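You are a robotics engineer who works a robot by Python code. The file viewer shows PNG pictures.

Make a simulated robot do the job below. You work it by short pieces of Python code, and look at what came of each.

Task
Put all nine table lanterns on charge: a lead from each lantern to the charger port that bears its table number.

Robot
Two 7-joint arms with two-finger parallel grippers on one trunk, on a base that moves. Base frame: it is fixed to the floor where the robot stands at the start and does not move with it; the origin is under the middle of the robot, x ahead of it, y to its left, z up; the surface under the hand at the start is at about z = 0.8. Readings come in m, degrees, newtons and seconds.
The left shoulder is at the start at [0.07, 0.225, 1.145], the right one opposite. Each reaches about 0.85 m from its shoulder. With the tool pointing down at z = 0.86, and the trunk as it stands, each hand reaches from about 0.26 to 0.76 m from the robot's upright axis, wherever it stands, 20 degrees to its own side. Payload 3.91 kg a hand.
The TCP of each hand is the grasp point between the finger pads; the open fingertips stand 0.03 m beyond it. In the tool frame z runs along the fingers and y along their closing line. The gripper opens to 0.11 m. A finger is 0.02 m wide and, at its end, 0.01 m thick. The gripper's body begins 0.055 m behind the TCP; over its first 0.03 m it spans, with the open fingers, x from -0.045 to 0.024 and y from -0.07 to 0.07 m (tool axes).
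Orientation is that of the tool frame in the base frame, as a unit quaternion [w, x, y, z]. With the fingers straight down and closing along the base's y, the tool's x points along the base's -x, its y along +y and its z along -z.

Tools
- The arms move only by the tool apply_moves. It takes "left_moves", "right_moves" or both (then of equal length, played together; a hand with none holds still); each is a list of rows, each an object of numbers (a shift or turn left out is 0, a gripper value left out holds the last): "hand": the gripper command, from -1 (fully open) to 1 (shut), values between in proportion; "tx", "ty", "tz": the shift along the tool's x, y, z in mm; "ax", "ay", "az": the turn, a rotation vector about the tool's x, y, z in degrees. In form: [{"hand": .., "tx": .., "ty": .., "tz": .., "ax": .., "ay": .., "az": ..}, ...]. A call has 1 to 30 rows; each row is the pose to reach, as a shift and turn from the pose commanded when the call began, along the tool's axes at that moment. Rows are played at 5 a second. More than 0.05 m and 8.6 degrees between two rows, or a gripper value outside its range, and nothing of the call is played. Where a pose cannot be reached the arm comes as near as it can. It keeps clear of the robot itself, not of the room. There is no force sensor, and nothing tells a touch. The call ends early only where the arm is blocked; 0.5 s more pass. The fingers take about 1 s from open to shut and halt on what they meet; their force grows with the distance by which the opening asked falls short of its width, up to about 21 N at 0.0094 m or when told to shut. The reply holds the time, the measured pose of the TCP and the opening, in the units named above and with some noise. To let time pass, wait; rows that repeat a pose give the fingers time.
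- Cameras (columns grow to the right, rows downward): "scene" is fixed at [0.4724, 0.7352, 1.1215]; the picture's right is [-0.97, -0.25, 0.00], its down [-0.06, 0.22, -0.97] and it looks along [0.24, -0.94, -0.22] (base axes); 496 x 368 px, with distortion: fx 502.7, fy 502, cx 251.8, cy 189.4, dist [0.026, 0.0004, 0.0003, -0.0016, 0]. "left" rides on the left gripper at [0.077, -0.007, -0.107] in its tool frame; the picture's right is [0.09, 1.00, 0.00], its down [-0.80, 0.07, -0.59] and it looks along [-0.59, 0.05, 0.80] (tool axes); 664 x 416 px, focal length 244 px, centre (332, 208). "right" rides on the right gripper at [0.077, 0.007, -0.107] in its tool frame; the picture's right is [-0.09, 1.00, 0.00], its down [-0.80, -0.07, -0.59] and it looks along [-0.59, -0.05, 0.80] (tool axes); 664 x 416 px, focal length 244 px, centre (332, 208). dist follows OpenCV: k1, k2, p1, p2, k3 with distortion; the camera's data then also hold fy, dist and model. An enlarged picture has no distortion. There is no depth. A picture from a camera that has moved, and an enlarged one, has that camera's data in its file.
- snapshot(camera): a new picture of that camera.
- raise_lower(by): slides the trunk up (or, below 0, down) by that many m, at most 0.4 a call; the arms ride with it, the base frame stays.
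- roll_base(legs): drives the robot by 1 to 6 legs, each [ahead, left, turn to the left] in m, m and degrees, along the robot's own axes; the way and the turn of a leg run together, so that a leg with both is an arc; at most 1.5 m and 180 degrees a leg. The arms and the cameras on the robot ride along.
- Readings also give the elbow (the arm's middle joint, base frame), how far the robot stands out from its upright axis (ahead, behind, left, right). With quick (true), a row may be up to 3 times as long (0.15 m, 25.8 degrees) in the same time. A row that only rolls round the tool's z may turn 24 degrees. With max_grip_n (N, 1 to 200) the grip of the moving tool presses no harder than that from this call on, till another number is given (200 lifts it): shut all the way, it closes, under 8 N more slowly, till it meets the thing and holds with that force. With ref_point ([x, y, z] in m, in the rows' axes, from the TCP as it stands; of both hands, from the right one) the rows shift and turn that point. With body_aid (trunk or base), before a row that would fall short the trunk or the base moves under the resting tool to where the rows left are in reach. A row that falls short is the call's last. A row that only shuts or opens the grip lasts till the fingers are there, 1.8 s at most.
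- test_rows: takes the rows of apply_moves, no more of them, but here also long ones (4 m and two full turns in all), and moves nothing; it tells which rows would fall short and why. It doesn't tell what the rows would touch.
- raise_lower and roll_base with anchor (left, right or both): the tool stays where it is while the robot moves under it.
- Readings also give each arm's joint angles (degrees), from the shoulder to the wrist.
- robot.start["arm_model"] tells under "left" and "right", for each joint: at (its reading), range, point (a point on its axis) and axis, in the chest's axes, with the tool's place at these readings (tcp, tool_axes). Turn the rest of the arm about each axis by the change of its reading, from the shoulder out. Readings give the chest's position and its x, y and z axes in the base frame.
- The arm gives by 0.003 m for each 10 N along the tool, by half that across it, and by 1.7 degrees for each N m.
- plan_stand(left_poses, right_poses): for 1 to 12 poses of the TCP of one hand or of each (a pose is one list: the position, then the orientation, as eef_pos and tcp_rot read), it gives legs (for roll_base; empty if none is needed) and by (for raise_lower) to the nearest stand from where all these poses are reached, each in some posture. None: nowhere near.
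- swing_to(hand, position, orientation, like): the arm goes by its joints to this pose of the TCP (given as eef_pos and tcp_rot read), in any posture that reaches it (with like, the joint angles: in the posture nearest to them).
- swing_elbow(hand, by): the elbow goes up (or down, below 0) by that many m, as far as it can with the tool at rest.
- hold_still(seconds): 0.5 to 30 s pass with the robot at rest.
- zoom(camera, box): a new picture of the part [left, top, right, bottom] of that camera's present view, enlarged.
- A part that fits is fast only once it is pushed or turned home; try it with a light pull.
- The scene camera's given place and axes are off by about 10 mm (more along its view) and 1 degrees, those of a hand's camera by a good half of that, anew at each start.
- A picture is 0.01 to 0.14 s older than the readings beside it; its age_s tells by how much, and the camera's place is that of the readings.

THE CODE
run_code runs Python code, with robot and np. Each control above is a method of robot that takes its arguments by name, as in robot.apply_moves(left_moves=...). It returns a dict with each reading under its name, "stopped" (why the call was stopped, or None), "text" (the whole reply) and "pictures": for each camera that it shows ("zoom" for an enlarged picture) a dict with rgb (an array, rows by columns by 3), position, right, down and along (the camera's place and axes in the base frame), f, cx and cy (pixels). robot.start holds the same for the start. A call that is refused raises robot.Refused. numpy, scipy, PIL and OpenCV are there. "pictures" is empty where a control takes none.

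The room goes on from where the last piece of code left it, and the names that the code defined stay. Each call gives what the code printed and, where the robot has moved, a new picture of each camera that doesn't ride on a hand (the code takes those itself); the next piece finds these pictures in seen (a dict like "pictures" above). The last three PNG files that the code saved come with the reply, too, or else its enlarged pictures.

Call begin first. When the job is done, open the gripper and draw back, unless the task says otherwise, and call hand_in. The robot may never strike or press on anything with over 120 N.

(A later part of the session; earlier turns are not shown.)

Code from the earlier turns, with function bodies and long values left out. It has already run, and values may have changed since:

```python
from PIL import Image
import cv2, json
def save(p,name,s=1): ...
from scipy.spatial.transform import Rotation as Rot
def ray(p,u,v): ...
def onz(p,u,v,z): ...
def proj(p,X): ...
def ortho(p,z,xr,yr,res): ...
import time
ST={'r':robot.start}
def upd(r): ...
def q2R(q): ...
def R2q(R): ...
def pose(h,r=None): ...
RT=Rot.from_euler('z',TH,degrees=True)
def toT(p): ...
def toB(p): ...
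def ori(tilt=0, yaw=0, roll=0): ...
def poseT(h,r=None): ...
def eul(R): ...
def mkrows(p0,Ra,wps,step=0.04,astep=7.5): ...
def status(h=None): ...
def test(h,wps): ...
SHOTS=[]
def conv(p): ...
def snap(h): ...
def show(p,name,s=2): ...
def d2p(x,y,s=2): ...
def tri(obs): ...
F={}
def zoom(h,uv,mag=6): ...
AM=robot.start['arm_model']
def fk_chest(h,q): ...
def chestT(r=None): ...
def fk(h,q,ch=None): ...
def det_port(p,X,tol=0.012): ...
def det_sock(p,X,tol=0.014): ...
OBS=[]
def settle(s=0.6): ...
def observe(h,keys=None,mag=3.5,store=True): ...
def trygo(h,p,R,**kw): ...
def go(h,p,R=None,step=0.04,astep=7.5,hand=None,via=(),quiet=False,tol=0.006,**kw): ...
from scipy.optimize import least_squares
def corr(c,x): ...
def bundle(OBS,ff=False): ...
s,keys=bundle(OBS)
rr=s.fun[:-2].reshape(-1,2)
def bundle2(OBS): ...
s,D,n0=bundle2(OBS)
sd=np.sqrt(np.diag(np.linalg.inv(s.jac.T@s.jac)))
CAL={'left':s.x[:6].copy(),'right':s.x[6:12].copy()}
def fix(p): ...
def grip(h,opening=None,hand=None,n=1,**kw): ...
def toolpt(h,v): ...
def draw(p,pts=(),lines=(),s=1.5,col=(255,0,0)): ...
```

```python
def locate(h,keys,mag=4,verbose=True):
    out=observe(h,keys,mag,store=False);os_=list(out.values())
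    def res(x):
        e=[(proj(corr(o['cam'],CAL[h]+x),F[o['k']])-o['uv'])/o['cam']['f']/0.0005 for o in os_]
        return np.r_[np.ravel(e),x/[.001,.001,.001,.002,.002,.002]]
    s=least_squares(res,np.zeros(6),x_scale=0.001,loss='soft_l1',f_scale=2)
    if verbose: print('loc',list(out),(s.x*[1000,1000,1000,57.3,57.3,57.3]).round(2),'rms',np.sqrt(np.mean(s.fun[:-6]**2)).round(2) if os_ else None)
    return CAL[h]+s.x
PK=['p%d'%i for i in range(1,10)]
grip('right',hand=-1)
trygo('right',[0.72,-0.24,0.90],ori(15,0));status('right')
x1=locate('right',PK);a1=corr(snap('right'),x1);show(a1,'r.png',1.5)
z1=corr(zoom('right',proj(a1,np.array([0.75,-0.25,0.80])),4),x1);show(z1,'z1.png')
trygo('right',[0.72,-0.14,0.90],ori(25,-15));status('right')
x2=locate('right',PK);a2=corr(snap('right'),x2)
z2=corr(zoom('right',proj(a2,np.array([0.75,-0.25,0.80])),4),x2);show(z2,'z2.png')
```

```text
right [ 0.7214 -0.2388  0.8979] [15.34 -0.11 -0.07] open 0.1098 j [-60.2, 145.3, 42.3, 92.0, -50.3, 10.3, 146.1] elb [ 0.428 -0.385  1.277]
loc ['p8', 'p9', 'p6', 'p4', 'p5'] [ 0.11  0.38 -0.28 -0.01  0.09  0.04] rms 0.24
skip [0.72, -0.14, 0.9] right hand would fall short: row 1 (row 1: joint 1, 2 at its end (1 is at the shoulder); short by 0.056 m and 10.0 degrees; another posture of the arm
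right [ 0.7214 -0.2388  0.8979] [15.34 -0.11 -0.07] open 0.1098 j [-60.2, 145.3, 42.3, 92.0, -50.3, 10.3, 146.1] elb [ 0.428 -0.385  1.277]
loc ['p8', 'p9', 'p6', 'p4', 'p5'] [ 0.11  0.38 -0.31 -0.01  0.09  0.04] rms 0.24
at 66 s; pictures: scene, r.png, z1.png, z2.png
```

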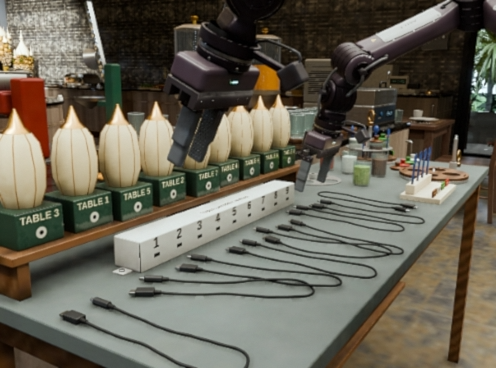

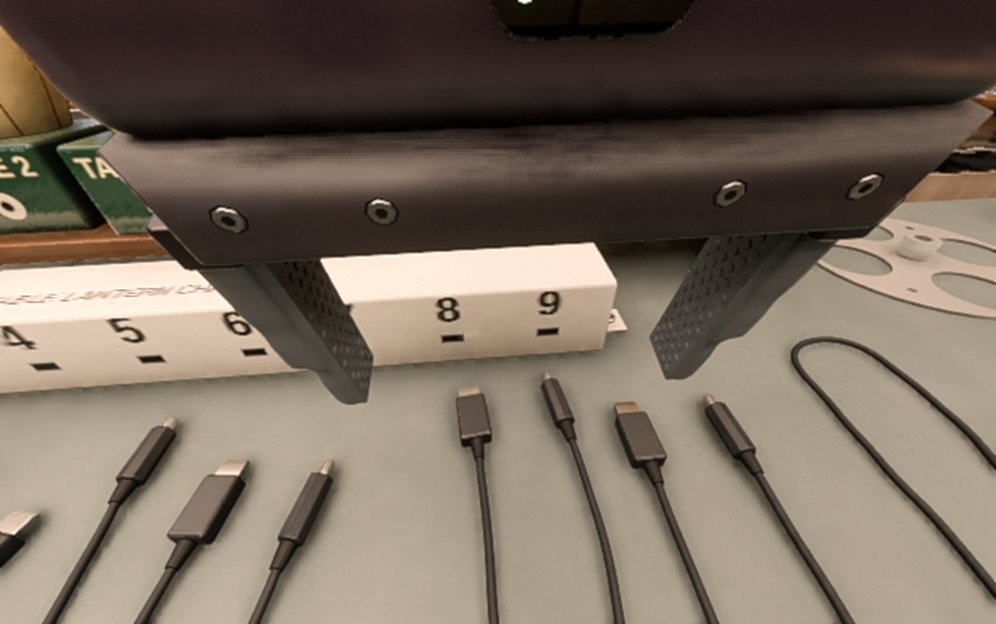

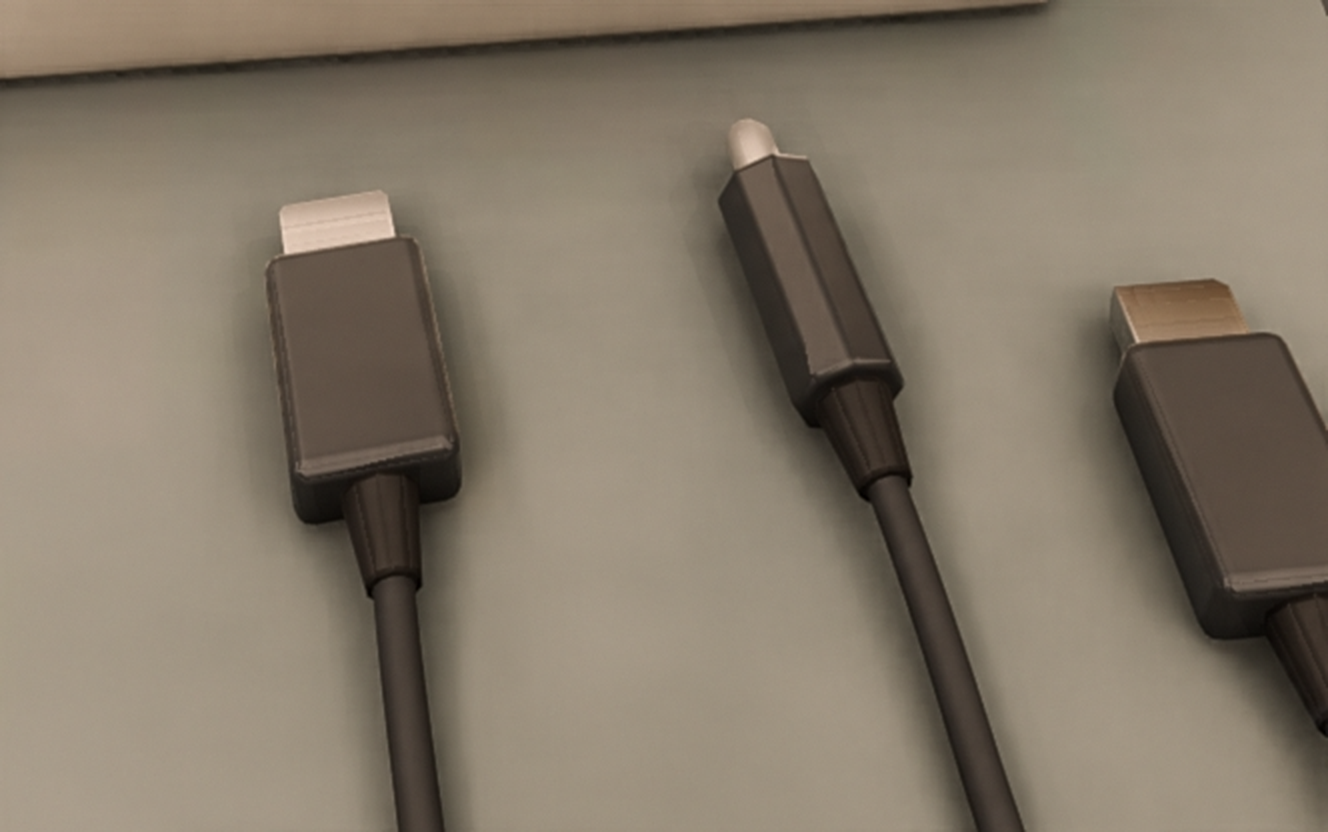

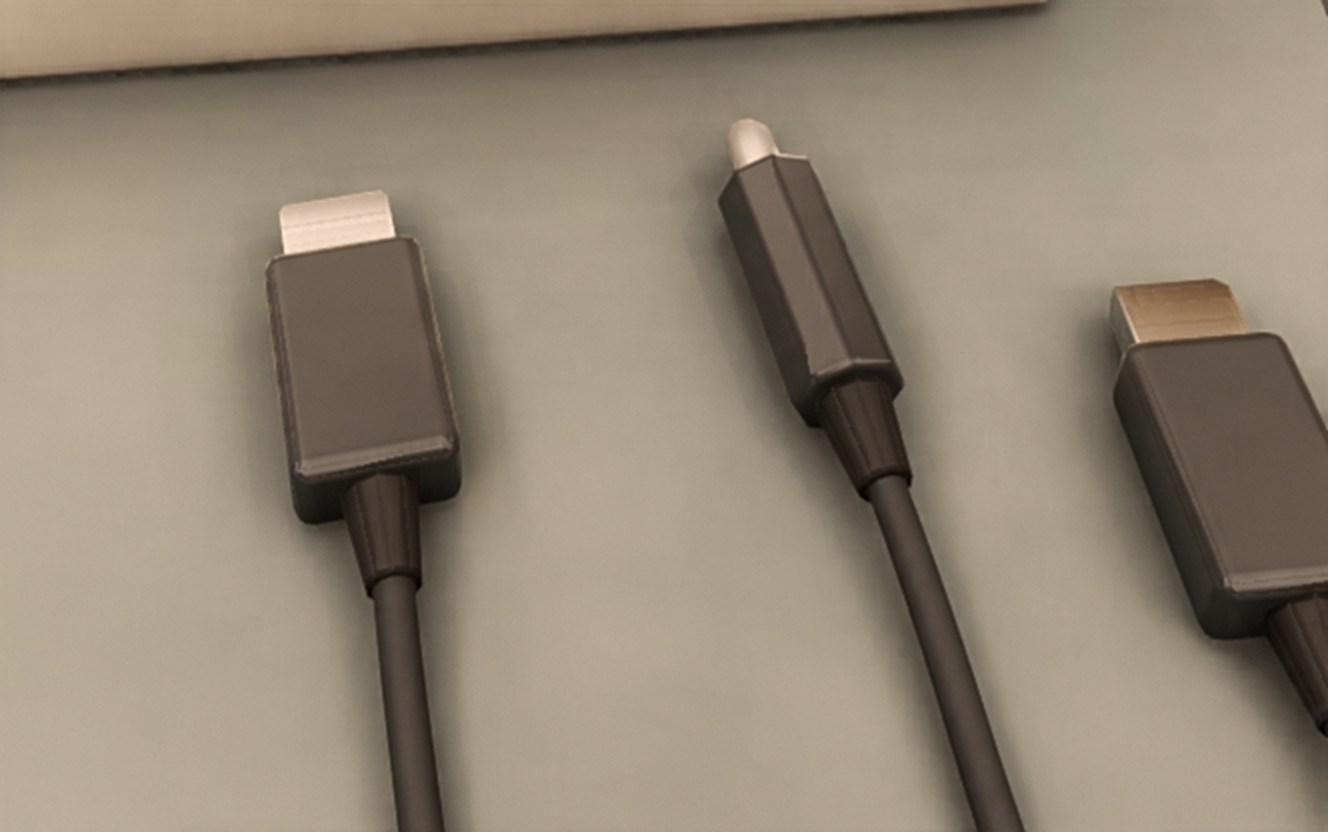

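```python
def onx(p,u,v,x):
    d=ray(p,u,v); return p['position']+d*(x-p['position'][0])/d[0]
print('charger bottom',onx(z1,*d2p(500,48),0.8035),onx(z1,*d2p(1044,4),0.8035),'top',onx(a1,*d2p(615,284,1.5),0.8035))
def rodr(a,t):
    K=np.array([[0,-a[2],a[1]],[a[2],0,-a[0]],[-a[1],a[0],0]]);return np.eye(3)+np.sin(t)*K+(1-np.cos(t))*K@K
MOD={h:dict(ax=np.array(AM[h]['axis'])/np.linalg.norm(AM[h]['axis'],axis=1)[:,None],pt=np.array(AM[h]['point']),at=np.array(AM[h]['at']),rg=np.array(AM[h]['range']),tcp=np.array(AM[h]['tcp']),Rt=Rot.from_matrix(np.array(AM[h]['tool_axes']).T).as_matrix()) for h in AM}
def fkf(h,q):
    m=MOD[h];R=np.eye(3);t=np.zeros(3);pts=np.zeros((7,3));axs=np.zeros((7,3))
    for i in range(7):
        pts[i]=R@m['pt'][i]+t;axs[i]=R@m['ax'][i];Ri=rodr(m['ax'][i],np.radians(q[i]-m['at'][i]))
        t=R@(m['pt'][i]-Ri@m['pt'][i])+t;R=R@Ri
    return R@m['tcp']+t,R@m['Rt'],pts,axs
def ik(h,p,R,q0,ch=None,center=True,it=60):
    c,Rc=ch or chestT();pc=Rc.inv().apply(np.asarray(p)-c);Rm=(Rc.inv()*R).as_matrix();q=np.array(q0,float);rg=MOD[h]['rg']
    for k in range(it):
        pp,RR,pts,axs=fkf(h,q);e=np.r_[pc-pp,0.2*cv2.Rodrigues(Rm@RR.T)[0].ravel()]
        J=np.vstack([np.cross(axs,pp-pts).T,0.2*axs.T]);Ji=J.T@np.linalg.inv(J@J.T+1e-4*np.eye(6));dq=np.degrees(Ji@e)
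        if center and k<it-12:
            g=np.exp(-(q-rg[:,0])/15)-np.exp(-(rg[:,1]-q)/15);N=np.eye(7)-np.linalg.pinv(J)@J;dn=N@g*40;dq+=dn*min(1,6/(np.abs(dn).max()+1e-9))
        dq*=min(1,25/(np.abs(dq).max()+1e-9));q=np.clip(q+dq,rg[:,0],rg[:,1])
    return q,np.linalg.norm(e),np.min(np.r_[q-rg[:,0],rg[:,1]-q]),Rc.apply(pts[3])+c
rng=np.random.default_rng(0)
def iks(h,p,R,ch=None,n=14):
    out=[];rg=MOD[h]['rg']
    for i in range(n):
        q,e,m,el=ik(h,p,R,rng.uniform(rg[:,0],rg[:,1]),ch)
        if e<5e-4 and all(np.abs(q-o[0]).max()>15 for o in out): out.append((q,m,el))
    return sorted(out,key=lambda o:-o[1])
c0,Rc0=chestT()
for dz in(0,0.1,0.17):
  for p,R in[([0.75,-0.2,0.83],ori(20)),([0.75,-0.03,0.83],ori(20)),([0.84,-0.43,0.91],ori(30))]:
    print(dz,p)
    for q,m,el in iks('right',p,R,(c0+[0,0,dz],Rc0))[:3]: print('   ',q.round(0),round(m),el.round(2))
Image.new('RGB',(8,8)).save('n.png')
```

```text
charger bottom [ 0.8035     -0.23743303  0.80090684] [ 0.8035     -0.30599736  0.80177331] top [ 0.8035     -0.30564248  0.85475507]
0 [0.75, -0.2, 0.83]
    [ 25.  -0.  -8.  85.  28. -91. -19.] 23 [ 0.35 -0.22  0.9 ]
0 [0.75, -0.03, 0.83]
    [ 34.  -5. -21.  74. -31. -89.  52.] 18 [ 0.38 -0.19  0.93]
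    [ 31.  -6. -26.  77.   4. -89.  22.] 17 [ 0.37 -0.18  0.92]
    [  86.   11. -100.   65.  -67.  -16.  143.] 17 [ 0.5  -0.26  1.14]
0 [0.84, -0.43, 0.91]
    [  92.   46. -101.   51.  -54.    4.   98.] 30 [ 0.42 -0.43  1.17]
    [ 85.  46. -86.  49. -58.  -4.  90.] 26 [ 0.42 -0.43  1.15]
    [  92.   -1.  102.   47.   62.  -12. -135.] 22 [ 0.5  -0.23  1.17]
0.1 [0.75, -0.2, 0.83]
    [ 67.  33. -88.  68. -54. -23. 116.] 30 [ 0.44 -0.37  1.16]
    [ 22.   4.  -5.  75. -17. -75.  21.] 27 [ 0.33 -0.24  0.99]
    [ 21.  -1.  -3.  75.   6. -76.  -2.] 22 [ 0.33 -0.21  0.99]
0.1 [0.75, -0.03, 0.83]
    [ 46.   6. -47.  56. -51. -60.  89.] 29 [ 0.43 -0.24  1.07]
    [ 38.   3. -35.  60. -37. -69.  68.] 26 [ 0.4  -0.22  1.04]
    [ 33.  -1. -30.  63. -20. -73.  49.] 22 [ 0.38 -0.21  1.02]
0.1 [0.84, -0.43, 0.91]
    [ 44.  20.  13.  46. -34. -61.  12.] 43 [ 0.41 -0.33  1.08]
    [ 66.  40. -62.  38. -52. -14.  73.] 32 [ 0.42 -0.4   1.18]
    [ 49.   3.  34.  50.  19. -66. -51.] 26 [ 0.44 -0.25  1.08]
0.17 [0.75, -0.2, 0.83]
    [ 31.  18. -28.  59. -37. -54.  57.] 41 [ 0.36 -0.3   1.1 ]
    [ 56.  28. -79.  56. -46. -27. 102.] 38 [ 0.43 -0.35  1.18]
    [ 25.  11. -16.  61. -26. -61.  38.] 34 [ 0.35 -0.28  1.08]
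0.17 [0.75, -0.03, 0.83]
    [ 39.   1. -42.  48. -26. -58.  63.] 24 [ 0.4  -0.22  1.11]
0.17 [0.84, -0.43, 0.91]
    [ 44.  15.  20.  36. -15. -54. -11.] 34 [ 0.42 -0.31  1.14]
    [ 45.  10.  29.  38.  -2. -56. -28.] 33 [ 0.42 -0.28  1.14]
    [ 48.   6.  36.  37.  10. -55. -44.] 29 [ 0.43 -0.27  1.15]
at 66 s; pictures: n.png
```

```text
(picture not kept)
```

```python
trygo('right',[0.68,-0.3,1.0],ori(25,0))
upd(robot.raise_lower(by=0.12));status()
trygo('right',[0.58,-0.3,1.08],ori(25,0));trygo('left',[0.58,0.3,1.08],ori(25,0))
def swing(h,p,R,like):
    r=upd(robot.swing_to(hand=h,position=[float(v) for v in toB(p)],orientation=R2q(RT*R),like=[float(v) for v in like]));status(h);return r
for h,sg in(('right',-1),('left',1)):
    p=[0.58,sg*0.3,1.02];R=ori(25)
    q,e,m,el=ik(h,p,R,[25,18,-28,80,-30,-54,45]);print(h,q.round(),e,m,el)
    try: swing(h,p,R,q)
    except robot.Refused as ex: print('refused',ex)
```

```text
left [0.6216 0.3388 1.1666] [24.75  0.09 -0.14] open 0.0295 j [136.2, 72.8, -117.3, 115.4, -81.0, 2.7, 131.4] elb [0.28  0.507 1.35 ]
right [ 0.6799 -0.3014  1.1204] [25.08  0.25  0.1 ] open 0.1098 j [-39.0, 126.2, 39.4, 108.7, -57.7, 5.3, 139.7] elb [ 0.332 -0.46   1.419]
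right [  -0.    7.    4.  129.   32. -106.  -32.] 1.2412670766236366e-16 8.858991093490602 [ 0.21818806 -0.26460957  0.98484446]
refused it found no way there; nothing moved
left [  -0.    7.    4.  129.   32. -106.  -32.] 2.603703785810335e-16 8.821547373795056 [0.21849966 0.2642698  0.98461005]
refused it found no way there; nothing moved
at 74 s; pictures: scene
```

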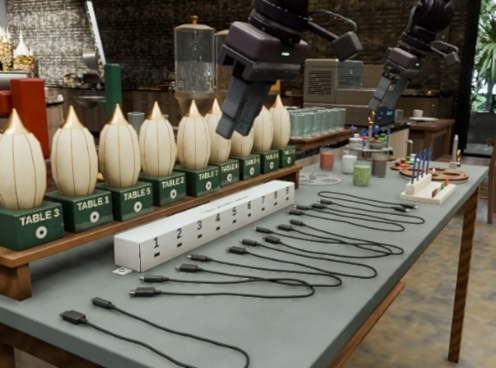

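```python
for h,sg in(('right',-1),('left',1)):
    trygo(h,[0.67,sg*0.28,0.99],ori(25,0));status(h)
    try:
        r=upd(robot.swing_elbow(hand=h,by=-0.27));status(h);print(r['text'][:200])
    except robot.Refused as ex: print('refused',ex)
```

```text
right [ 0.6702 -0.2785  0.9898] [24.73  0.01 -0.01] open 0.1098 j [-55.9, 130.4, 35.0, 109.5, -42.4, -8.6, 143.1] elb [ 0.376 -0.447  1.381]
right [ 0.6695 -0.2795  0.9915] [24.73  0.01 -0.01] open 0.1098 j [-65.4, 123.7, 49.3, 108.6, -50.6, -12.3, 138.0] elb [ 0.369 -0.465  1.344]
t: 77.0
left_eef_pos: [0.6398, 0.122, 1.079]
left_tcp_rot: [0.215, 0.141, 0.966, -0.032]
left_opening: 0.0295
left_joint angles: [128.9, 76.7, -123.1, 129.5, -72.6, -10.0, 140.3]
left_elbow: [0.4084, 
left [0.6717 0.2804 0.9901] [25.09  0.    0.04] open 0.0295 j [107.0, 59.2, -121.7, 108.0, -53.7, -15.4, 135.0] elb [0.366 0.474 1.326]
left [0.6718 0.2804 0.9897] [25.11 -0.02 -0.07] open 0.0295 j [45.1, 55.1, -41.2, 103.5, -81.5, -35.6, 119.3] elb [0.344 0.464 1.164]
t: 81.2
left_eef_pos: [0.7239, 0.0768, 0.9897]
left_tcp_rot: [0.215, 0.141, 0.966, -0.032]
left_opening: 0.0295
left_joint angles: [45.1, 55.1, -41.2, 103.5, -81.5, -35.6, 119.3]
left_elbow: [0.4617,
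at 81 s; pictures: scene
```

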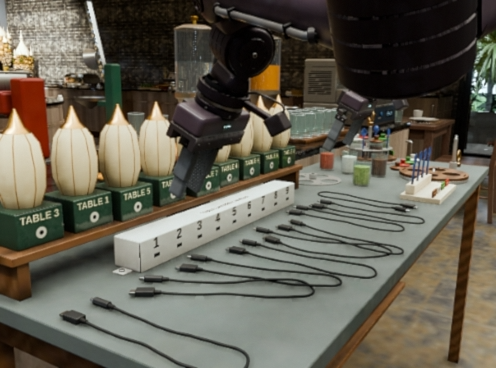

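```python
trygo('right',[0.64,-0.33,1.06],ori(25,0))
for like in ([45,55,-41,103,-81,-35,119],[100,65,-110,108,-60,-15,130]):
    try:
        swing('right',[0.64,-0.33,1.04],ori(25),like);break
    except robot.Refused as ex: print('refused',ex)
```

```text
right [ 0.6398 -0.3296  1.0399] [25.06  0.05  0.26] open 0.1098 j [52.8, 70.2, -45.8, 111.7, -80.8, -22.4, 122.0] elb [ 0.302 -0.501  1.224]
at 87 s; pictures: scene
```

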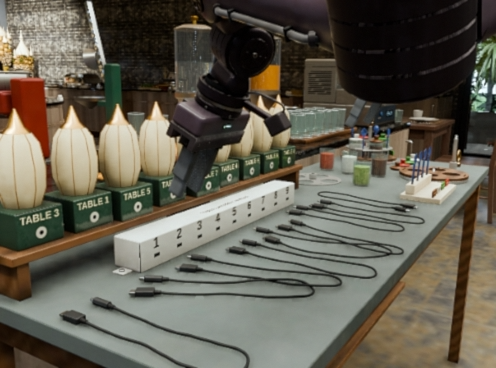

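```python
ZT=0.801
def axes_yaw(y): return Rot.from_euler('z',y,degrees=True)
pix=np.array([d2p(*u) for u in[(265,260),(418,235),(293,472),(459,443),(298,525),(463,497),(279,207),(387,190)]])
def mdl(x):
    X,Y,yaw,Lb,W,H,Lt,Wt=x
    P=np.array([[0,W/2,H],[0,-W/2,H],[-Lb,W/2,H],[-Lb,-W/2,H],[-Lb,W/2,0],[-Lb,-W/2,0],[Lt,Wt/2,H/2+.0018],[Lt,-Wt/2,H/2+.0018]])
    return axes_yaw(yaw).apply(P)+[X,Y,ZT]
s=least_squares(lambda x:(proj(z1,mdl(x))-pix).ravel(),[0.76,-0.22,0,.03,.018,.009,.01,.012],x_scale=[.001,.001,1,.001,.001,.001,.001,.001]);print(s.x.round(4),s.fun.round(1))
zc=ZT+0.005
for nm,u,zz in[('pin tip',(745,120),zc+.001),('front top',(752,162),ZT+.0095),('rear top',(832,368),ZT+.0095),('front l',(719,203),zc),('rear r',(903,383),zc),('rear l',(793,408),zc),('relief end',(887,487),zc),('pinl',(730,145),zc),('pinr',(773,137),zc),('cabl',(962,790),ZT+.002),('cabr',(1008,780),ZT+.002),('usb relief end',(395,588),zc)]:
    print(nm,onz(z1,*d2p(*u),zz).round(4))
sc=snap('scene')
# side view of the shelf with the left hand
print(test('left',[([0.76,0.33,0.97],ori(45,-60))]))
trygo('right',[0.72,-0.3,0.97],ori(40,45));status('right')
xx=locate('right',None);a=corr(snap('right'),xx);show(a,'r.png')
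```

```text
[ 0.7668 -0.2178  6.155   0.0257  0.0163  0.0091  0.0092  0.012 ] [-0.3  0.1  0.1 -0.   0.8 -0.3 -0.2  0.2 -0.6 -0.4  0.3  0.4 -0.1 -0.  -0.1  0.1]
pin tip [ 0.7833 -0.2641  0.807 ]
front top [ 0.774  -0.263   0.8105]
rear top [ 0.7468 -0.2659  0.8105]
front l [ 0.7723 -0.2592  0.806 ]
rear r [ 0.7475 -0.2737  0.806 ]
rear l [ 0.7457 -0.2621  0.806 ]
relief end [ 0.7362 -0.2694  0.806 ]
pinl [ 0.7806 -0.2619  0.806 ]
pinr [ 0.7813 -0.267   0.806 ]
cabl [ 0.7088 -0.2696  0.803 ]
cabr [ 0.7092 -0.2738  0.803 ]
usb relief end [ 0.7301 -0.2217  0.806 ]
every row is in reach
right [ 0.7198 -0.3016  0.9702] [39.7  44.79 -0.34] open 0.1098 j [46.9, 63.4, -51.4, 87.3, -53.0, 2.6, 57.4] elb [ 0.318 -0.49   1.195]
loc ['s8', 's9', 's6', 'p8', 'p9', 's4', 's7', 's2', 'p6', 'p7'] [-0.59  0.04  0.06 -0.01 -0.01 -0.04] rms 0.31
at 90 s; pictures: scene, r.png
```

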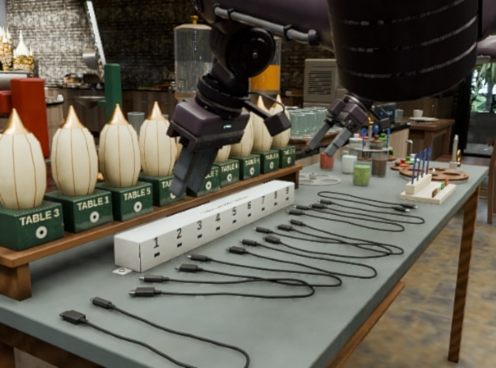

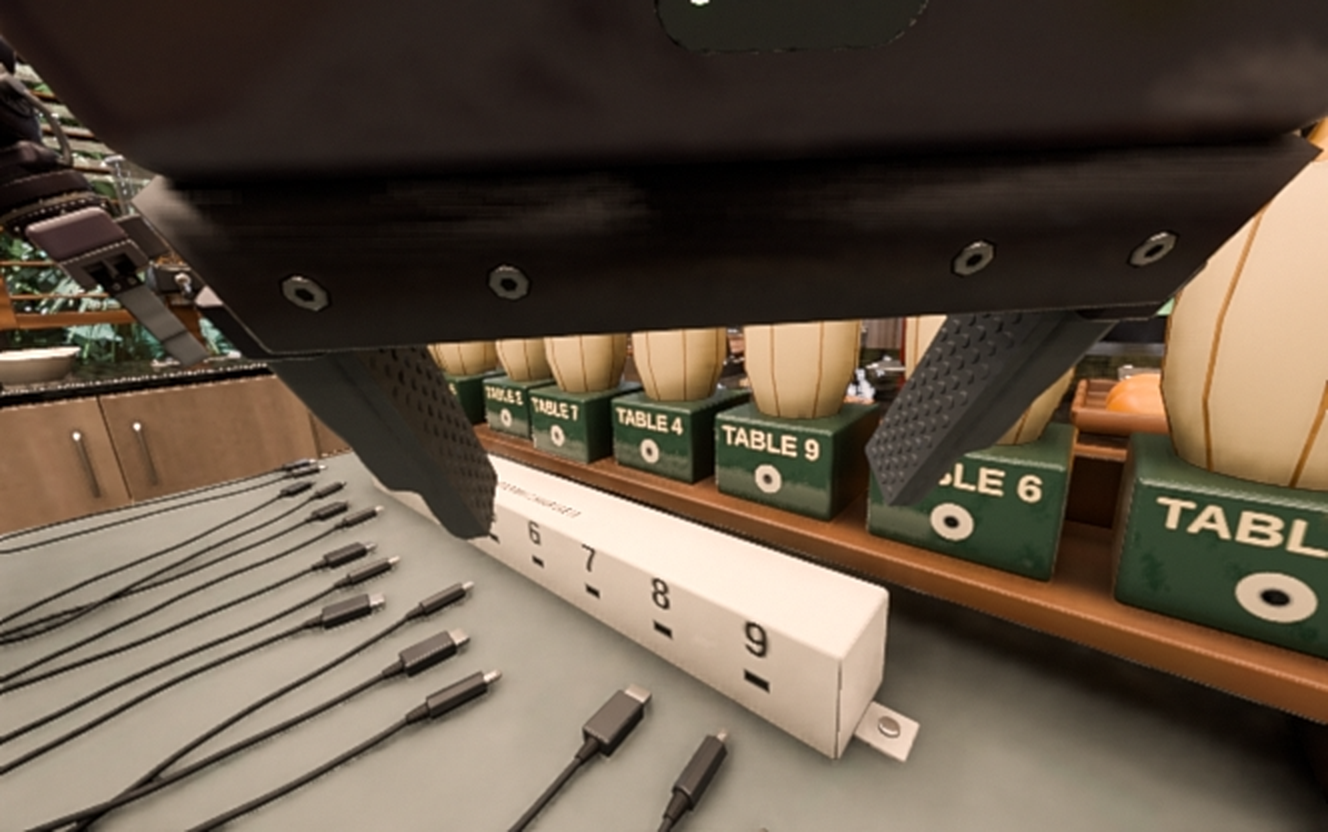

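```python
print('charger back',onz(a,*d2p(888,590),0.855),'front',onz(a,*d2p(840,657),0.855))
print('base9',onx(a,*d2p(717,416),0.884),onx(a,*d2p(833,520),0.884))
def radius_at(p,u,ctr):
    d=ray(p,*u);o=p['position'];t=((ctr-o[:2])@d[:2])/(d[:2]@d[:2]);X=o+t*d;return np.linalg.norm(X[:2]-ctr).round(4),X[2].round(3)
print('shade',radius_at(a,d2p(1162,330),np.array([0.922,-0.4283])),radius_at(a,d2p(745,340),np.array([0.922,-0.2284])),radius_at(a,d2p(860,340),np.array([0.922,-0.2284])))
grip('left',hand=-1)
def grid(im,xr,yr,res,step=0.05):
    im=np.ascontiguousarray(im)
    for x in np.arange(np.ceil(xr[0]/step)*step,xr[1],step):
        r=int(round((xr[1]-x)/res));cv2.line(im,(0,r),(12,r),(255,255,0),1);cv2.putText(im,'%.2f'%x,(14,r+4),0,0.4,(255,255,0),1,cv2.LINE_AA)
        for y in np.arange(np.ceil(yr[0]/step)*step,yr[1],step): cv2.circle(im,(int(round((yr[1]-y)/res)),r),1,(255,255,0),-1)
    for y in np.arange(np.ceil(yr[0]/step)*step,yr[1],step):
        c=int(round((yr[1]-y)/res));cv2.putText(im,'%.2f'%y,(c-16,im.shape[0]-4),0,0.4,(255,255,0),1,cv2.LINE_AA)
    return im
trygo('left',[0.70,0.2,1.0],ori(8));trygo('right',[0.70,-0.25,1.0],ori(8));status()
al=fix(snap('left'));ar=fix(snap('right'))
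xr=(0.42,0.86);yr=(-0.55,0.47);res=0.0007
Image.fromarray(np.vstack([grid(ortho(p,ZT+0.004,xr,yr,res),xr,yr,res) for p in(al,ar)])).save('o.png')
```

```text
charger back [ 0.86233383 -0.30766373  0.855     ] front [ 0.80350974 -0.30751974  0.855     ]
base9 [ 0.884      -0.19075236  0.92438224] [ 0.884      -0.26989377  0.87340962]
shade (np.float64(0.0384), np.float64(0.978)) (np.float64(0.0338), np.float64(0.972)) (np.float64(0.0358), np.float64(0.97))
left [0.7027 0.199  0.9997] [ 8.48 -0.01 -0.15] open 0.1096 j [85.2, 37.8, -86.8, 82.3, -83.4, -9.8, 133.6] elb [0.45  0.39  1.269]
right [ 0.698  -0.248   0.9994] [ 7.77  0.22 -0.04] open 0.1098 j [83.0, 44.2, -83.5, 82.7, -84.5, -10.1, 127.2] elb [ 0.429 -0.42   1.262]
at 96 s; pictures: scene, o.png
```

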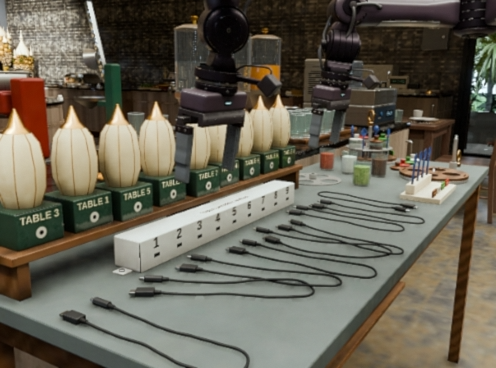

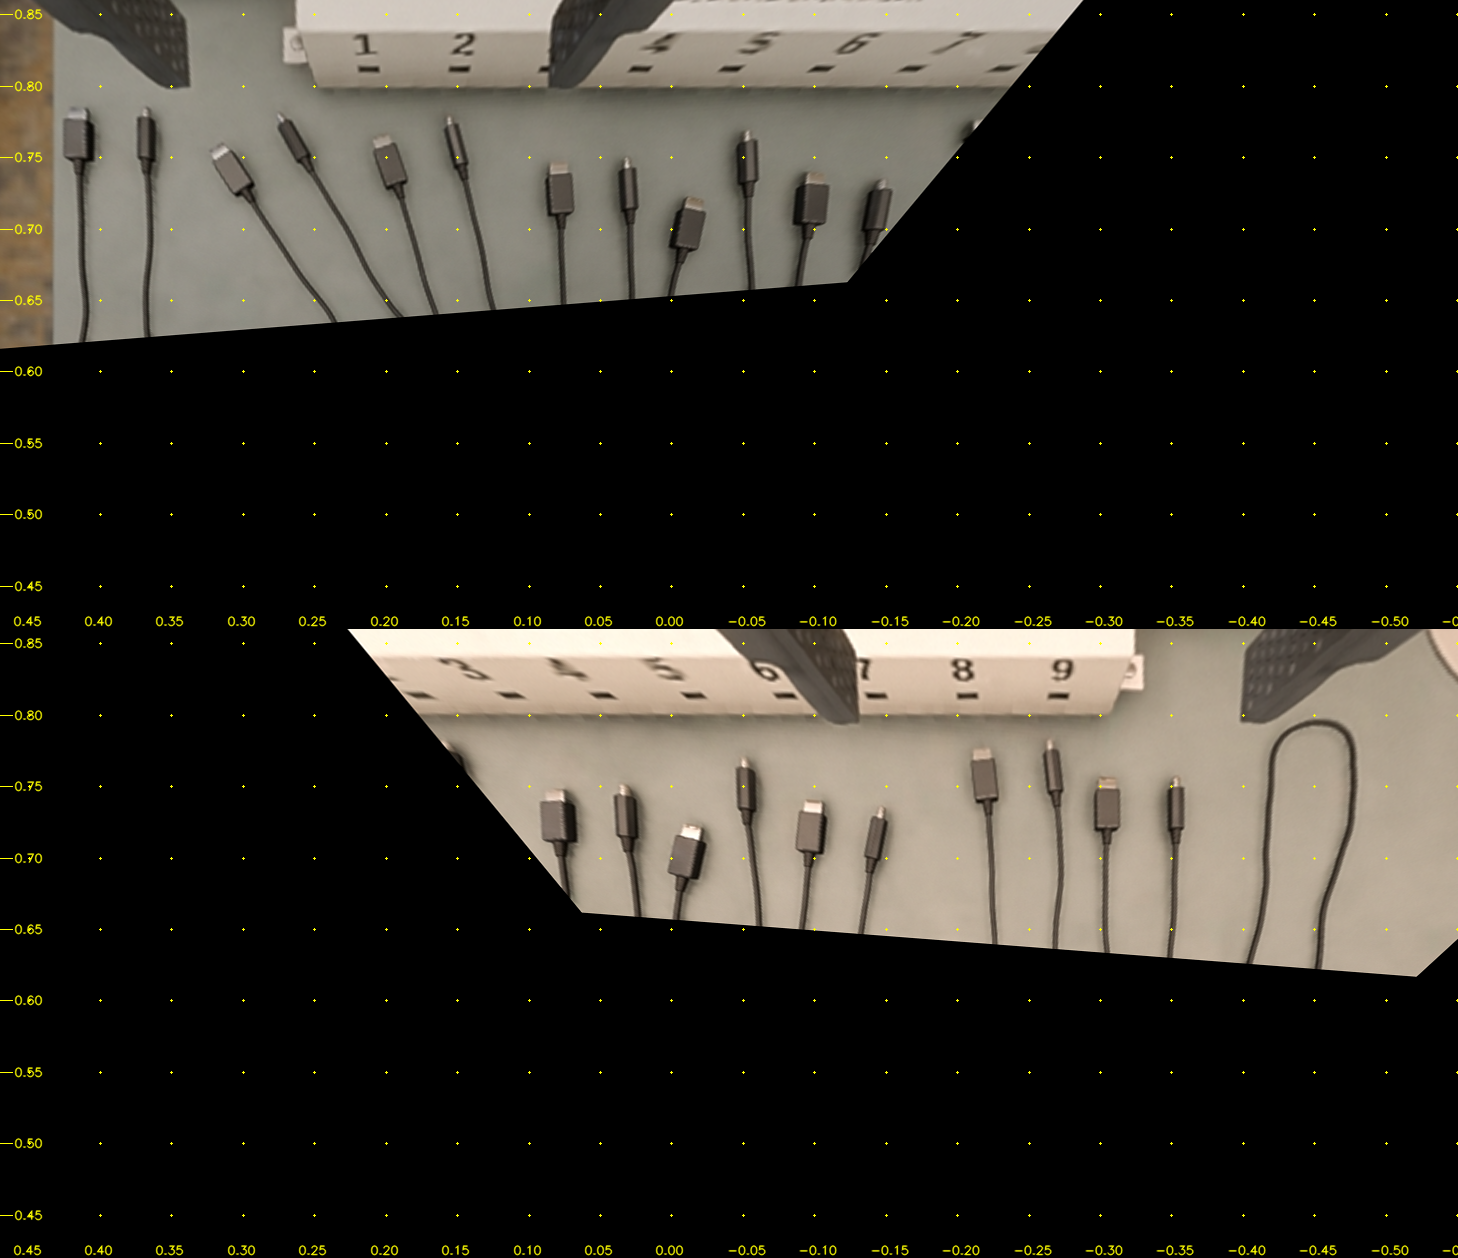

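```python
from scipy.optimize import minimize
# plug frame: origin at centre of the body's front face, x along the plug
def box(x0,x1,w,hh): return np.array([[x,y*w/2,z*hh/2] for x in(x0,x1) for y,z in((1,1),(-1,1),(-1,-1),(1,-1))])
def prism(x0,x1,r0,r1,n,ph=0):
    t=np.radians(ph)+np.arange(n)*2*np.pi/n
    return np.vstack([np.c_[np.full(n,x),r*np.cos(t),r*np.sin(t)] for x,r in((x0,r0),(x1,r1))])
PM={'u':dict(dark=[box(0,-.026,.016,.0088),prism(-.026,-.037,.0037,.0026,10)],tip=box(0,.0095,.012,.0042),zc=.0045,Lt=.0095,w=.016),
    'b':dict(dark=[prism(0,-.026,.0057,.0057,6),prism(-.026,-.037,.0037,.0026,10)],tip=np.vstack([prism(0,.007,.00275,.00275,12),prism(.0088,.0098,.002,.0008,12)]),zc=.005,Lt=.0098,w=.011)}
def Rplug(yaw,pitch=0,roll=0): return Rot.from_euler('ZYX',[yaw,-pitch,roll],degrees=True)
def hull2(p,V): return cv2.convexHull(proj(p,V).astype(np.float32))[:,0,:]
def inside(poly,P,m=1.0):
    return np.array([cv2.pointPolygonTest(poly,(float(u),float(v)),True)>m for u,v in P])
def fit_table(p,kind,ctr,yaw,rng_=0.008,dyaw=15):
    m=PM[kind];g=cv2.GaussianBlur(p['rgb'].astype(np.float32).mean(2),(0,0),1.0)
    uv=proj(p,np.r_[ctr[:2],ZT]).astype(int);s=p['f']/np.linalg.norm(np.r_[ctr[:2],ZT]-p['position']);r=int(.03*s)
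    w=g[max(0,uv[1]-r):uv[1]+r,max(0,uv[0]-r):uv[0]+r];bg=np.percentile(w,75);thr=0.66*bg
    Dk=np.clip((thr-g)/(0.08*bg),-1,1);H,W=g.shape
    def pz(x):
        R=Rplug(x[2]);return np.array([x[0]/1000,x[1]/1000,ZT+m['zc']])+R.apply([.013,0,0]),R
    def cost(x):
        o,R=pz(x);M=np.zeros((H,W),np.uint8)
        for V in m['dark']: cv2.fillConvexPoly(M,((hull2(p,R.apply(V)+o)-.5)*16).astype(np.int32),255,cv2.LINE_AA,4)
        T=np.zeros((H,W),np.uint8);cv2.fillConvexPoly(T,((hull2(p,R.apply(m['tip'])+o)-.5)*16).astype(np.int32),255,cv2.LINE_AA,4)
        T=cv2.subtract(T,M)
        return -(float((Dk*M).sum())-0.3*float((Dk*T).sum()))/max(1,float(M.sum())+0.3*float(T.sum()))
    st=np.arange(-rng_,rng_+1e-6,0.004)*1000
    c=sorted((cost(x),x) for x in[(ctr[0]*1000+a,ctr[1]*1000+b,yaw+d) for a in st for b in st for d in(-dyaw*.66,0,dyaw*.66)])
    best=min((minimize(cost,x,method='Nelder-Mead',options=dict(initial_simplex=np.array(x)+np.vstack([np.zeros(3),np.diag([2,2,5])]),xatol=.05,fatol=1e-4)) for _,x in c[:2]),key=lambda r:r.fun)
    o,R=pz(best.x);return o,best.x[2],-best.fun
def overlay(p,kind=None,o=None,R=None,s=1.5,pts=(),polys=()):
    im=cv2.resize(p['rgb'],None,fx=s,fy=s,interpolation=cv2.INTER_CUBIC)
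    def pl(u,col): cv2.polylines(im,[((u*s-.5)*16).astype(np.int32)],True,col,1,cv2.LINE_AA,4)
    if kind:
        m=PM[kind]
        for V in m['dark']: pl(hull2(p,R.apply(V)+o),(0,255,0))
        pl(hull2(p,R.apply(m['tip'])+o),(255,255,0))
    for P in polys: pl(proj(p,np.array(P)),(255,0,255))
    for X in pts:
        u=proj(p,X)*s-0.5;cv2.drawMarker(im,(int(round(u[0])),int(round(u[1]))),(255,0,0),cv2.MARKER_CROSS,9,1)
    return im if p.get('cam')=='scene' else np.ascontiguousarray(im[::-1,::-1])
def out(ims,name='v.png'):
    H=max(i.shape[0] for i in ims)
    Image.fromarray(np.hstack([np.pad(i,((0,H-i.shape[0]),(0,0),(0,0))) for i in ims])).save(name)
def grasp_pose(o,yaw,tilt,back,clear):
    # the low fingertip corner lies 'back' behind the body's front face and 'clear' above the table
    R=ori(tilt,yaw);c=np.r_[o[:2]-back*np.array([np.cos(np.radians(yaw)),np.sin(np.radians(yaw))]),ZT+clear]
    return c-R.apply([.01,0,.031]),R
def fine(h,p,R,tol=0.0004,n=3,**kw):
    for i in range(n):
        p1,R1=poseT(h)
        if np.linalg.norm(p1-p)<tol and np.degrees((R1.inv()*R).magnitude())<0.3: break
        go(h,p,R,quiet=True,**kw);settle(0.5)
    return (poseT(h)[0]-p)*1000
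def near_ports(y,n=5): return sorted(PK,key=lambda k:abs(F[k][1]-y))[:n]
trygo('right',[0.68,-0.33,1.0],ori(25))
ctr=np.array([0.702,-0.012]);yaw=-12
o=np.r_[ctr,0]+Rplug(yaw).apply([.013,0,0]);p,R=grasp_pose(o,yaw,18,0.024,0.04)
print(test('left',[(p+[0,0.05,.08],R),(p,R)]))
```

```text
every row is in reach
at 98 s; pictures: scene
```

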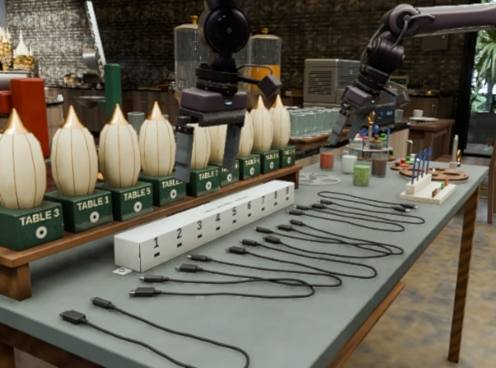

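```python
def hv(op): return 1-2*op/0.11
go('left',p,R,via=[(p+[0,0.05,.08],R)],hand=hv(0.04));settle()
xl=locate('left',near_ports(ctr[1],7))
z=corr(zoom('left',proj(fix(snap('left')),np.r_[ctr,ZT+.01]),4),xl)
t0=time.time();o,yw,sc=fit_table(z,'u',ctr,yaw);print(o,yw,sc,time.time()-t0)
out([overlay(z,'u',o,Rplug(yw),2)])
```

```text
left [ 0.6898 -0.0114  0.8715] [ 17.69 -11.76  -0.04] open 0.0401 j [77.9, 9.5, -103.3, 71.2, -59.6, -19.9, 137.5] elb [0.493 0.257 1.218]
loc ['p5', 'p2', 'p3'] [-0.55  0.64 -0.26 -0.03 -0.02  0.06] rms 0.1
[ 0.71266368 -0.01383487  0.8055    ] -11.99897971250385 0.992883949709497 0.39602136611938477
at 101 s; pictures: scene, v.png
```

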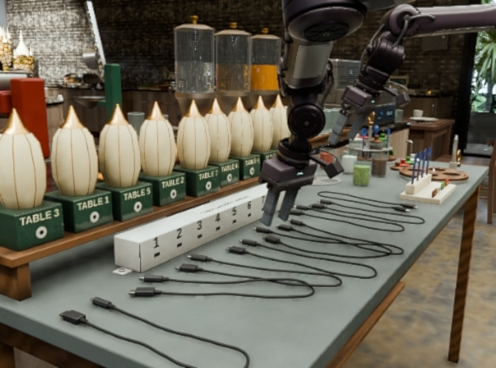

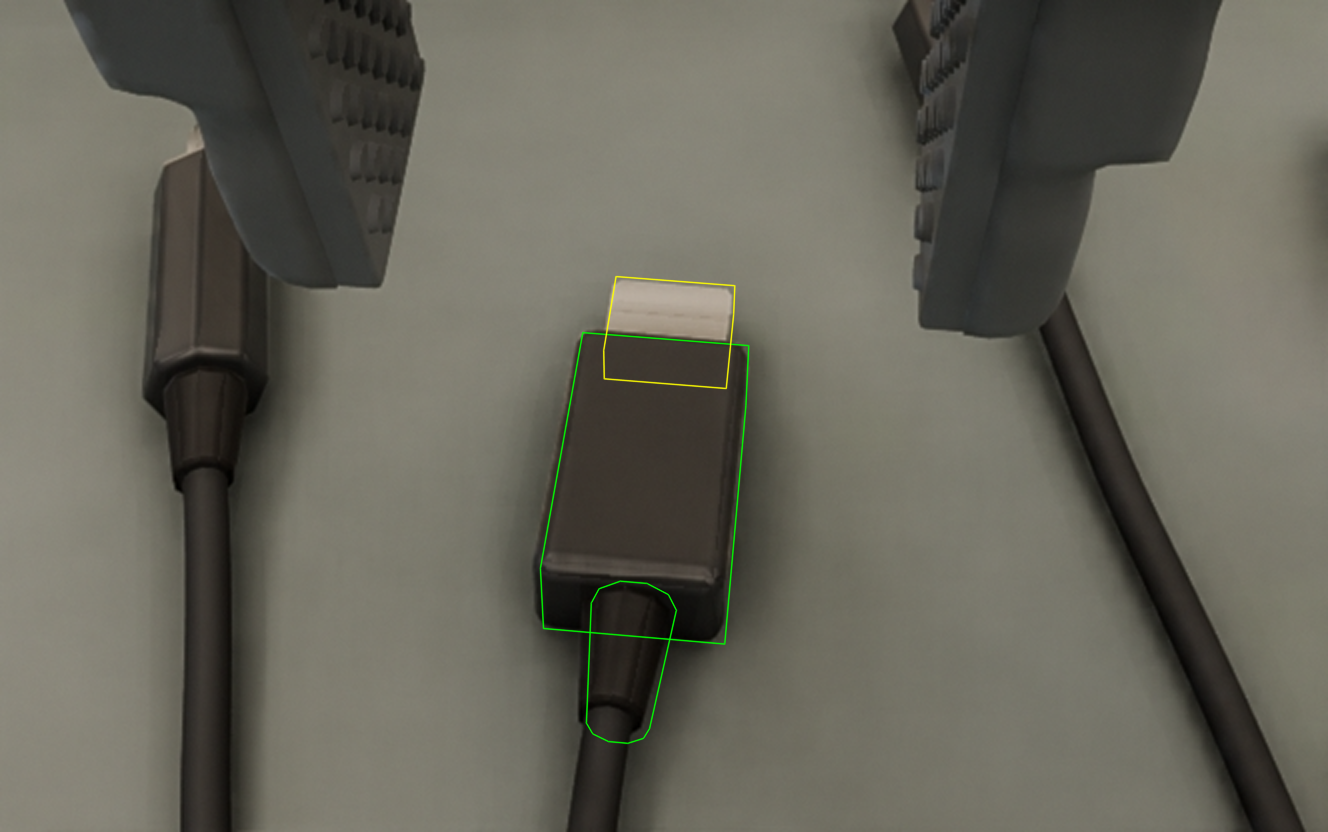

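```python
def camR(p): return Rot.from_matrix(np.array([p['right'],p['down'],p['along']]).T)
HE={}
for h in('left','right'):
    S=[s_ for s_ in SHOTS[5:] if s_['cam']==h]
    ts=np.array([s_['tcp'][1].inv().apply(s_['position']-s_['tcp'][0]) for s_ in S]);Rs=Rot.concatenate([s_['tcp'][1].inv()*camR(s_) for s_ in S])
    t,Rm=ts.mean(0),Rs.mean();print(h,t,ts.std(0))
    HE[h]=(t+Rm.apply(CAL[h][:3]),Rm*Rot.from_rotvec(CAL[h][3:]))
def tcp_of(p):
    t,Rm=HE[p['cam']];R=camR(p)*Rm.inv();return p['position']-R.apply(t),R
def cam_at(h,p,R):
    t,Rm=HE[h];M=(R*Rm).as_matrix();return dict(position=p+R.apply(t),right=M[:,0],down=M[:,1],along=M[:,2],f=243.9,cx=332.,cy=208.,cam=h)
def rel(h,cur,wps,step=0.02,astep=7,hand=None,hold=0.5,**kw):
    rows=mkrows(cur[0],cur[1],wps,step,astep)
    if hand is not None:
        for x in rows: x['hand']=hand
    assert len(rows)<=30
    r=upd(robot.apply_moves(**{h+'_moves':rows},**kw))
    if hold: settle(hold)
    return r
def zat(h,X,mag=4,x=None):
    z=zoom(h,proj(cam_at(h,*poseT(h)),np.asarray(X,float)),mag);return corr(z,CAL[h] if x is None else x)
for k in PM: PM[k]['dark'][1]=prism(-.026,-.036,.0037,.0026,10)
def fit_table(p,kind,ctr,yaw,rng_=0.008,dyaw=15,zoff=0):
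    m=PM[kind];g=cv2.GaussianBlur(p['rgb'].astype(np.float32).mean(2),(0,0),1.2)
    uv=proj(p,np.r_[ctr[:2],ZT]).astype(int);s=p['f']/np.linalg.norm(np.r_[ctr[:2],ZT]-p['position']);r=int(.03*s)
    w=g[max(0,uv[1]-r):uv[1]+r,max(0,uv[0]-r):uv[0]+r];bg=np.percentile(w,80);thr=0.62*bg
    Dk=cv2.GaussianBlur(np.clip((thr-g)/(0.08*bg),-1,1),(0,0),1.2);H,W=g.shape
    def pz(x):
        R=Rplug(x[2]);return np.array([x[0]/1000,x[1]/1000,ZT+m['zc']+zoff])+R.apply([.013,0,0]),R
    def fill(M,V,o,R): cv2.fillConvexPoly(M,((hull2(p,R.apply(V)+o)-.5)*16).astype(np.int32),255,cv2.LINE_AA,4)
    big=[box(.004,-.029,m['w']+.006,.011),box(-.026,-.036,.012,.007)]
    def cost(x):
        o,R=pz(x);M=np.zeros((H,W),np.uint8);T=M.copy()
        for V in m['dark']: fill(M,V,o,R)
        for V in big+[m['tip']]: fill(T,V,o,R)
        T=cv2.subtract(T,M)
        return -(float((Dk*M).sum())-float((Dk*T).sum()))/max(1,float(M.sum())+float(T.sum()))
    st=np.arange(-rng_,rng_+1e-6,0.004)*1000
    c=sorted((cost(x),x) for x in[(ctr[0]*1000+a,ctr[1]*1000+b,yaw+d) for a in st for b in st for d in(-dyaw*.66,0,dyaw*.66)])
    best=min((minimize(cost,x,method='Nelder-Mead',options=dict(initial_simplex=np.array(x)+np.vstack([np.zeros(3),np.diag([2,2,5])]),xatol=.05,fatol=1e-4)) for _,x in c[:2]),key=lambda r:r.fun)
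    o,R=pz(best.x);return o,best.x[2],-best.fun
o,yw,sc=fit_table(z,'u',ctr,yaw);print(o,yw,sc)
cur=tcp_of(z);print(cur[0],eul(cur[1]),poseT('left')[0])
p,R=grasp_pose(o,yw,18,0.023,0.004)
rel('left',cur,[(p+[0,0,.02],R),(p,R)],step=0.01,hand=hv(0.032))
print(p);status('left')
xl=locate('left',near_ports(ctr[1],9));z2=zat('left',o,4,xl);cur=tcp_of(z2);print(cur[0],eul(cur[1]))
out([overlay(z,'u',o,Rplug(yw),1),overlay(z2,'u',o,Rplug(yw),1)])
```

```text
left [ 0.07759493 -0.00650159 -0.10732643] [0.00099578 0.00071775 0.00083542]
right [ 0.07617473  0.00636537 -0.10688048] [0.0004391  0.00063182 0.00100963]
[ 0.7123616  -0.01445073  0.8055    ] -16.86348082210802 0.6864637381214026
[ 0.68988884 -0.01080763  0.87230229] [ 17.64 -11.79  -0.08] [ 0.6900667  -0.01122375  0.8715    ]
[ 0.69028463 -0.0077586   0.83757292]
left [ 0.6891 -0.0065  0.8376] [ 18.08 -16.96  -0.2 ] open 0.0321 j [75.0, 9.7, -106.0, 68.6, -53.2, -19.2, 129.2] elb [0.489 0.256 1.203]
loc ['p1', 'p2'] [ 0.44 -0.24  0.67  0.01 -0.05 -0.03] rms 0.22
[ 0.68989807 -0.00733089  0.83822931] [ 18.13 -17.06  -0.11]
at 103 s; pictures: scene, v.png
```

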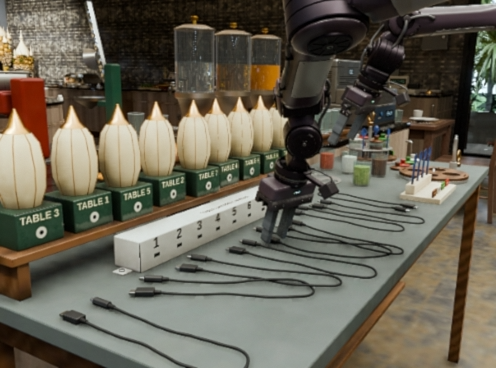

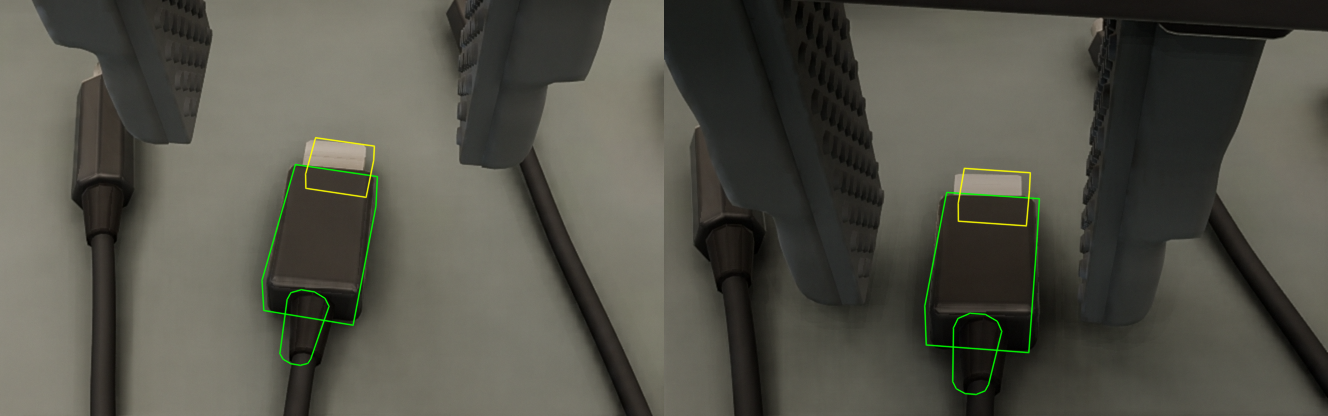

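```python
def edge_samples(p,kind,o,R,stp=7):
    m=PM[kind];parts=m['dark']+[m['tip']];U=[proj(p,R.apply(V)+o) for V in parts]
    idx=[cv2.convexHull(u.astype(np.float32),returnPoints=False).ravel() for u in U];Hs=[u[i].astype(np.float32) for u,i in zip(U,idx)]
    P=[];N=[];K=[]
    for j,(V,u,ii) in enumerate(zip(parts,U,idx)):
        c=u[ii].mean(0)
        for a,b in zip(ii,np.roll(ii,-1)):
            d=u[b]-u[a];Ln=np.linalg.norm(d)
            if Ln<3: continue
            if j==1 and abs(V[a][0]-V[b][0])<1e-6: continue
            n=np.array([d[1],-d[0]])/Ln
            if n@(u[a]-c)<0: n=-n
            k=max(1,int(Ln/stp))
            for t in np.linspace(.15,.85,k) if k>1 else [.5]:
                q=u[a]+t*d;oth=[1] if j==0 else [0]
                if any(cv2.pointPolygonTest(Hs[i],(float(q[0]),float(q[1])),True)>-3 for i in oth): continue
                P.append(V[a]+t*(V[b]-V[a]));N.append(n);K.append(j)
    return np.array(P),np.array(N),np.array(K)
def fit_edges(p,kind,o,R,sig,rs=(12,8,5,3,3),ax=None):
    # sig: prior sigmas for shift (m) and turn (rad), in the axes ax (default: the plug's)
    G=np.log(cv2.GaussianBlur(p['rgb'].astype(np.float32),(0,0),1.0)+12);ax=ax or R;sig=np.array(sig)
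    def pz(x): return o+ax.apply(x[:3]*sig[:3]),Rot.from_rotvec(ax.apply(x[3:]*sig[3:]))*R
    x=np.zeros(6)
    for r in rs:
        oo,RR=pz(x);P,N,K=edge_samples(p,kind,oo,RR);u=proj(p,RR.apply(P)+oo);ts=np.arange(-r-1,r+1.01,0.5)
        T=np.c_[-N[:,1],N[:,0]];prof=0
        for w in(-2,0,2):
            q=u[:,None,:]+ts[None,:,None]*N[:,None,:]+w*T[:,None,:]-0.5
            prof=prof+cv2.remap(G,q[...,0].astype(np.float32),q[...,1].astype(np.float32),cv2.INTER_LINEAR,borderMode=cv2.BORDER_REPLICATE)/3
        d=(prof[:,4:]-prof[:,:-4]);tt=ts[2:-2]
        sc=np.where((K<2)[:,None],d.mean(2),np.linalg.norm(d,axis=2)/1.7)
        i=(sc*np.exp(-.5*(tt/(r*1.0))**2)).argmax(1);st=sc[np.arange(len(i)),i];tgt=u+tt[i][:,None]*N
        wt=np.clip((st-0.04)/0.15,0,1)
        def res(x):
            oo,RR=pz(x);return np.r_[wt*((proj(p,RR.apply(P)+oo)-tgt)*N).sum(1)/1.5,x]
        s=least_squares(res,x,loss='soft_l1');x=s.x
    oo,RR=pz(x);e=s.fun[:-6][wt>0.5]*1.5
    return oo,RR,dict(n=len(e),of=len(wt),med=round(float(np.median(np.abs(e))),2) if len(e) else None)
def ypr(R):
    y,p_,r=R.as_euler('ZYX',degrees=True);return np.round([y,-p_,r],1)
SIG_T=[.01,.01,.0003,.002,.002,.3]
o1,R1,q1=fit_edges(z,'u',o,Rplug(yw),SIG_T);print(o1,ypr(R1),q1)
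o2,R2,q2=fit_edges(z2,'u',o,Rplug(yw),SIG_T);print(o2,ypr(R2),q2)
out([overlay(z,'u',o1,R1,1),overlay(z2,'u',o2,R2,1)])
```

```text
[ 0.71284805 -0.01357321  0.80546399] [-12.6  -0.    0. ] {'n': 81, 'of': 82, 'med': 0.49}
[ 0.71271154 -0.01359289  0.80505248] [-12.7  -0.1  -0. ] {'n': 82, 'of': 83, 'med': 0.48}
at 103 s; pictures: v.png
```

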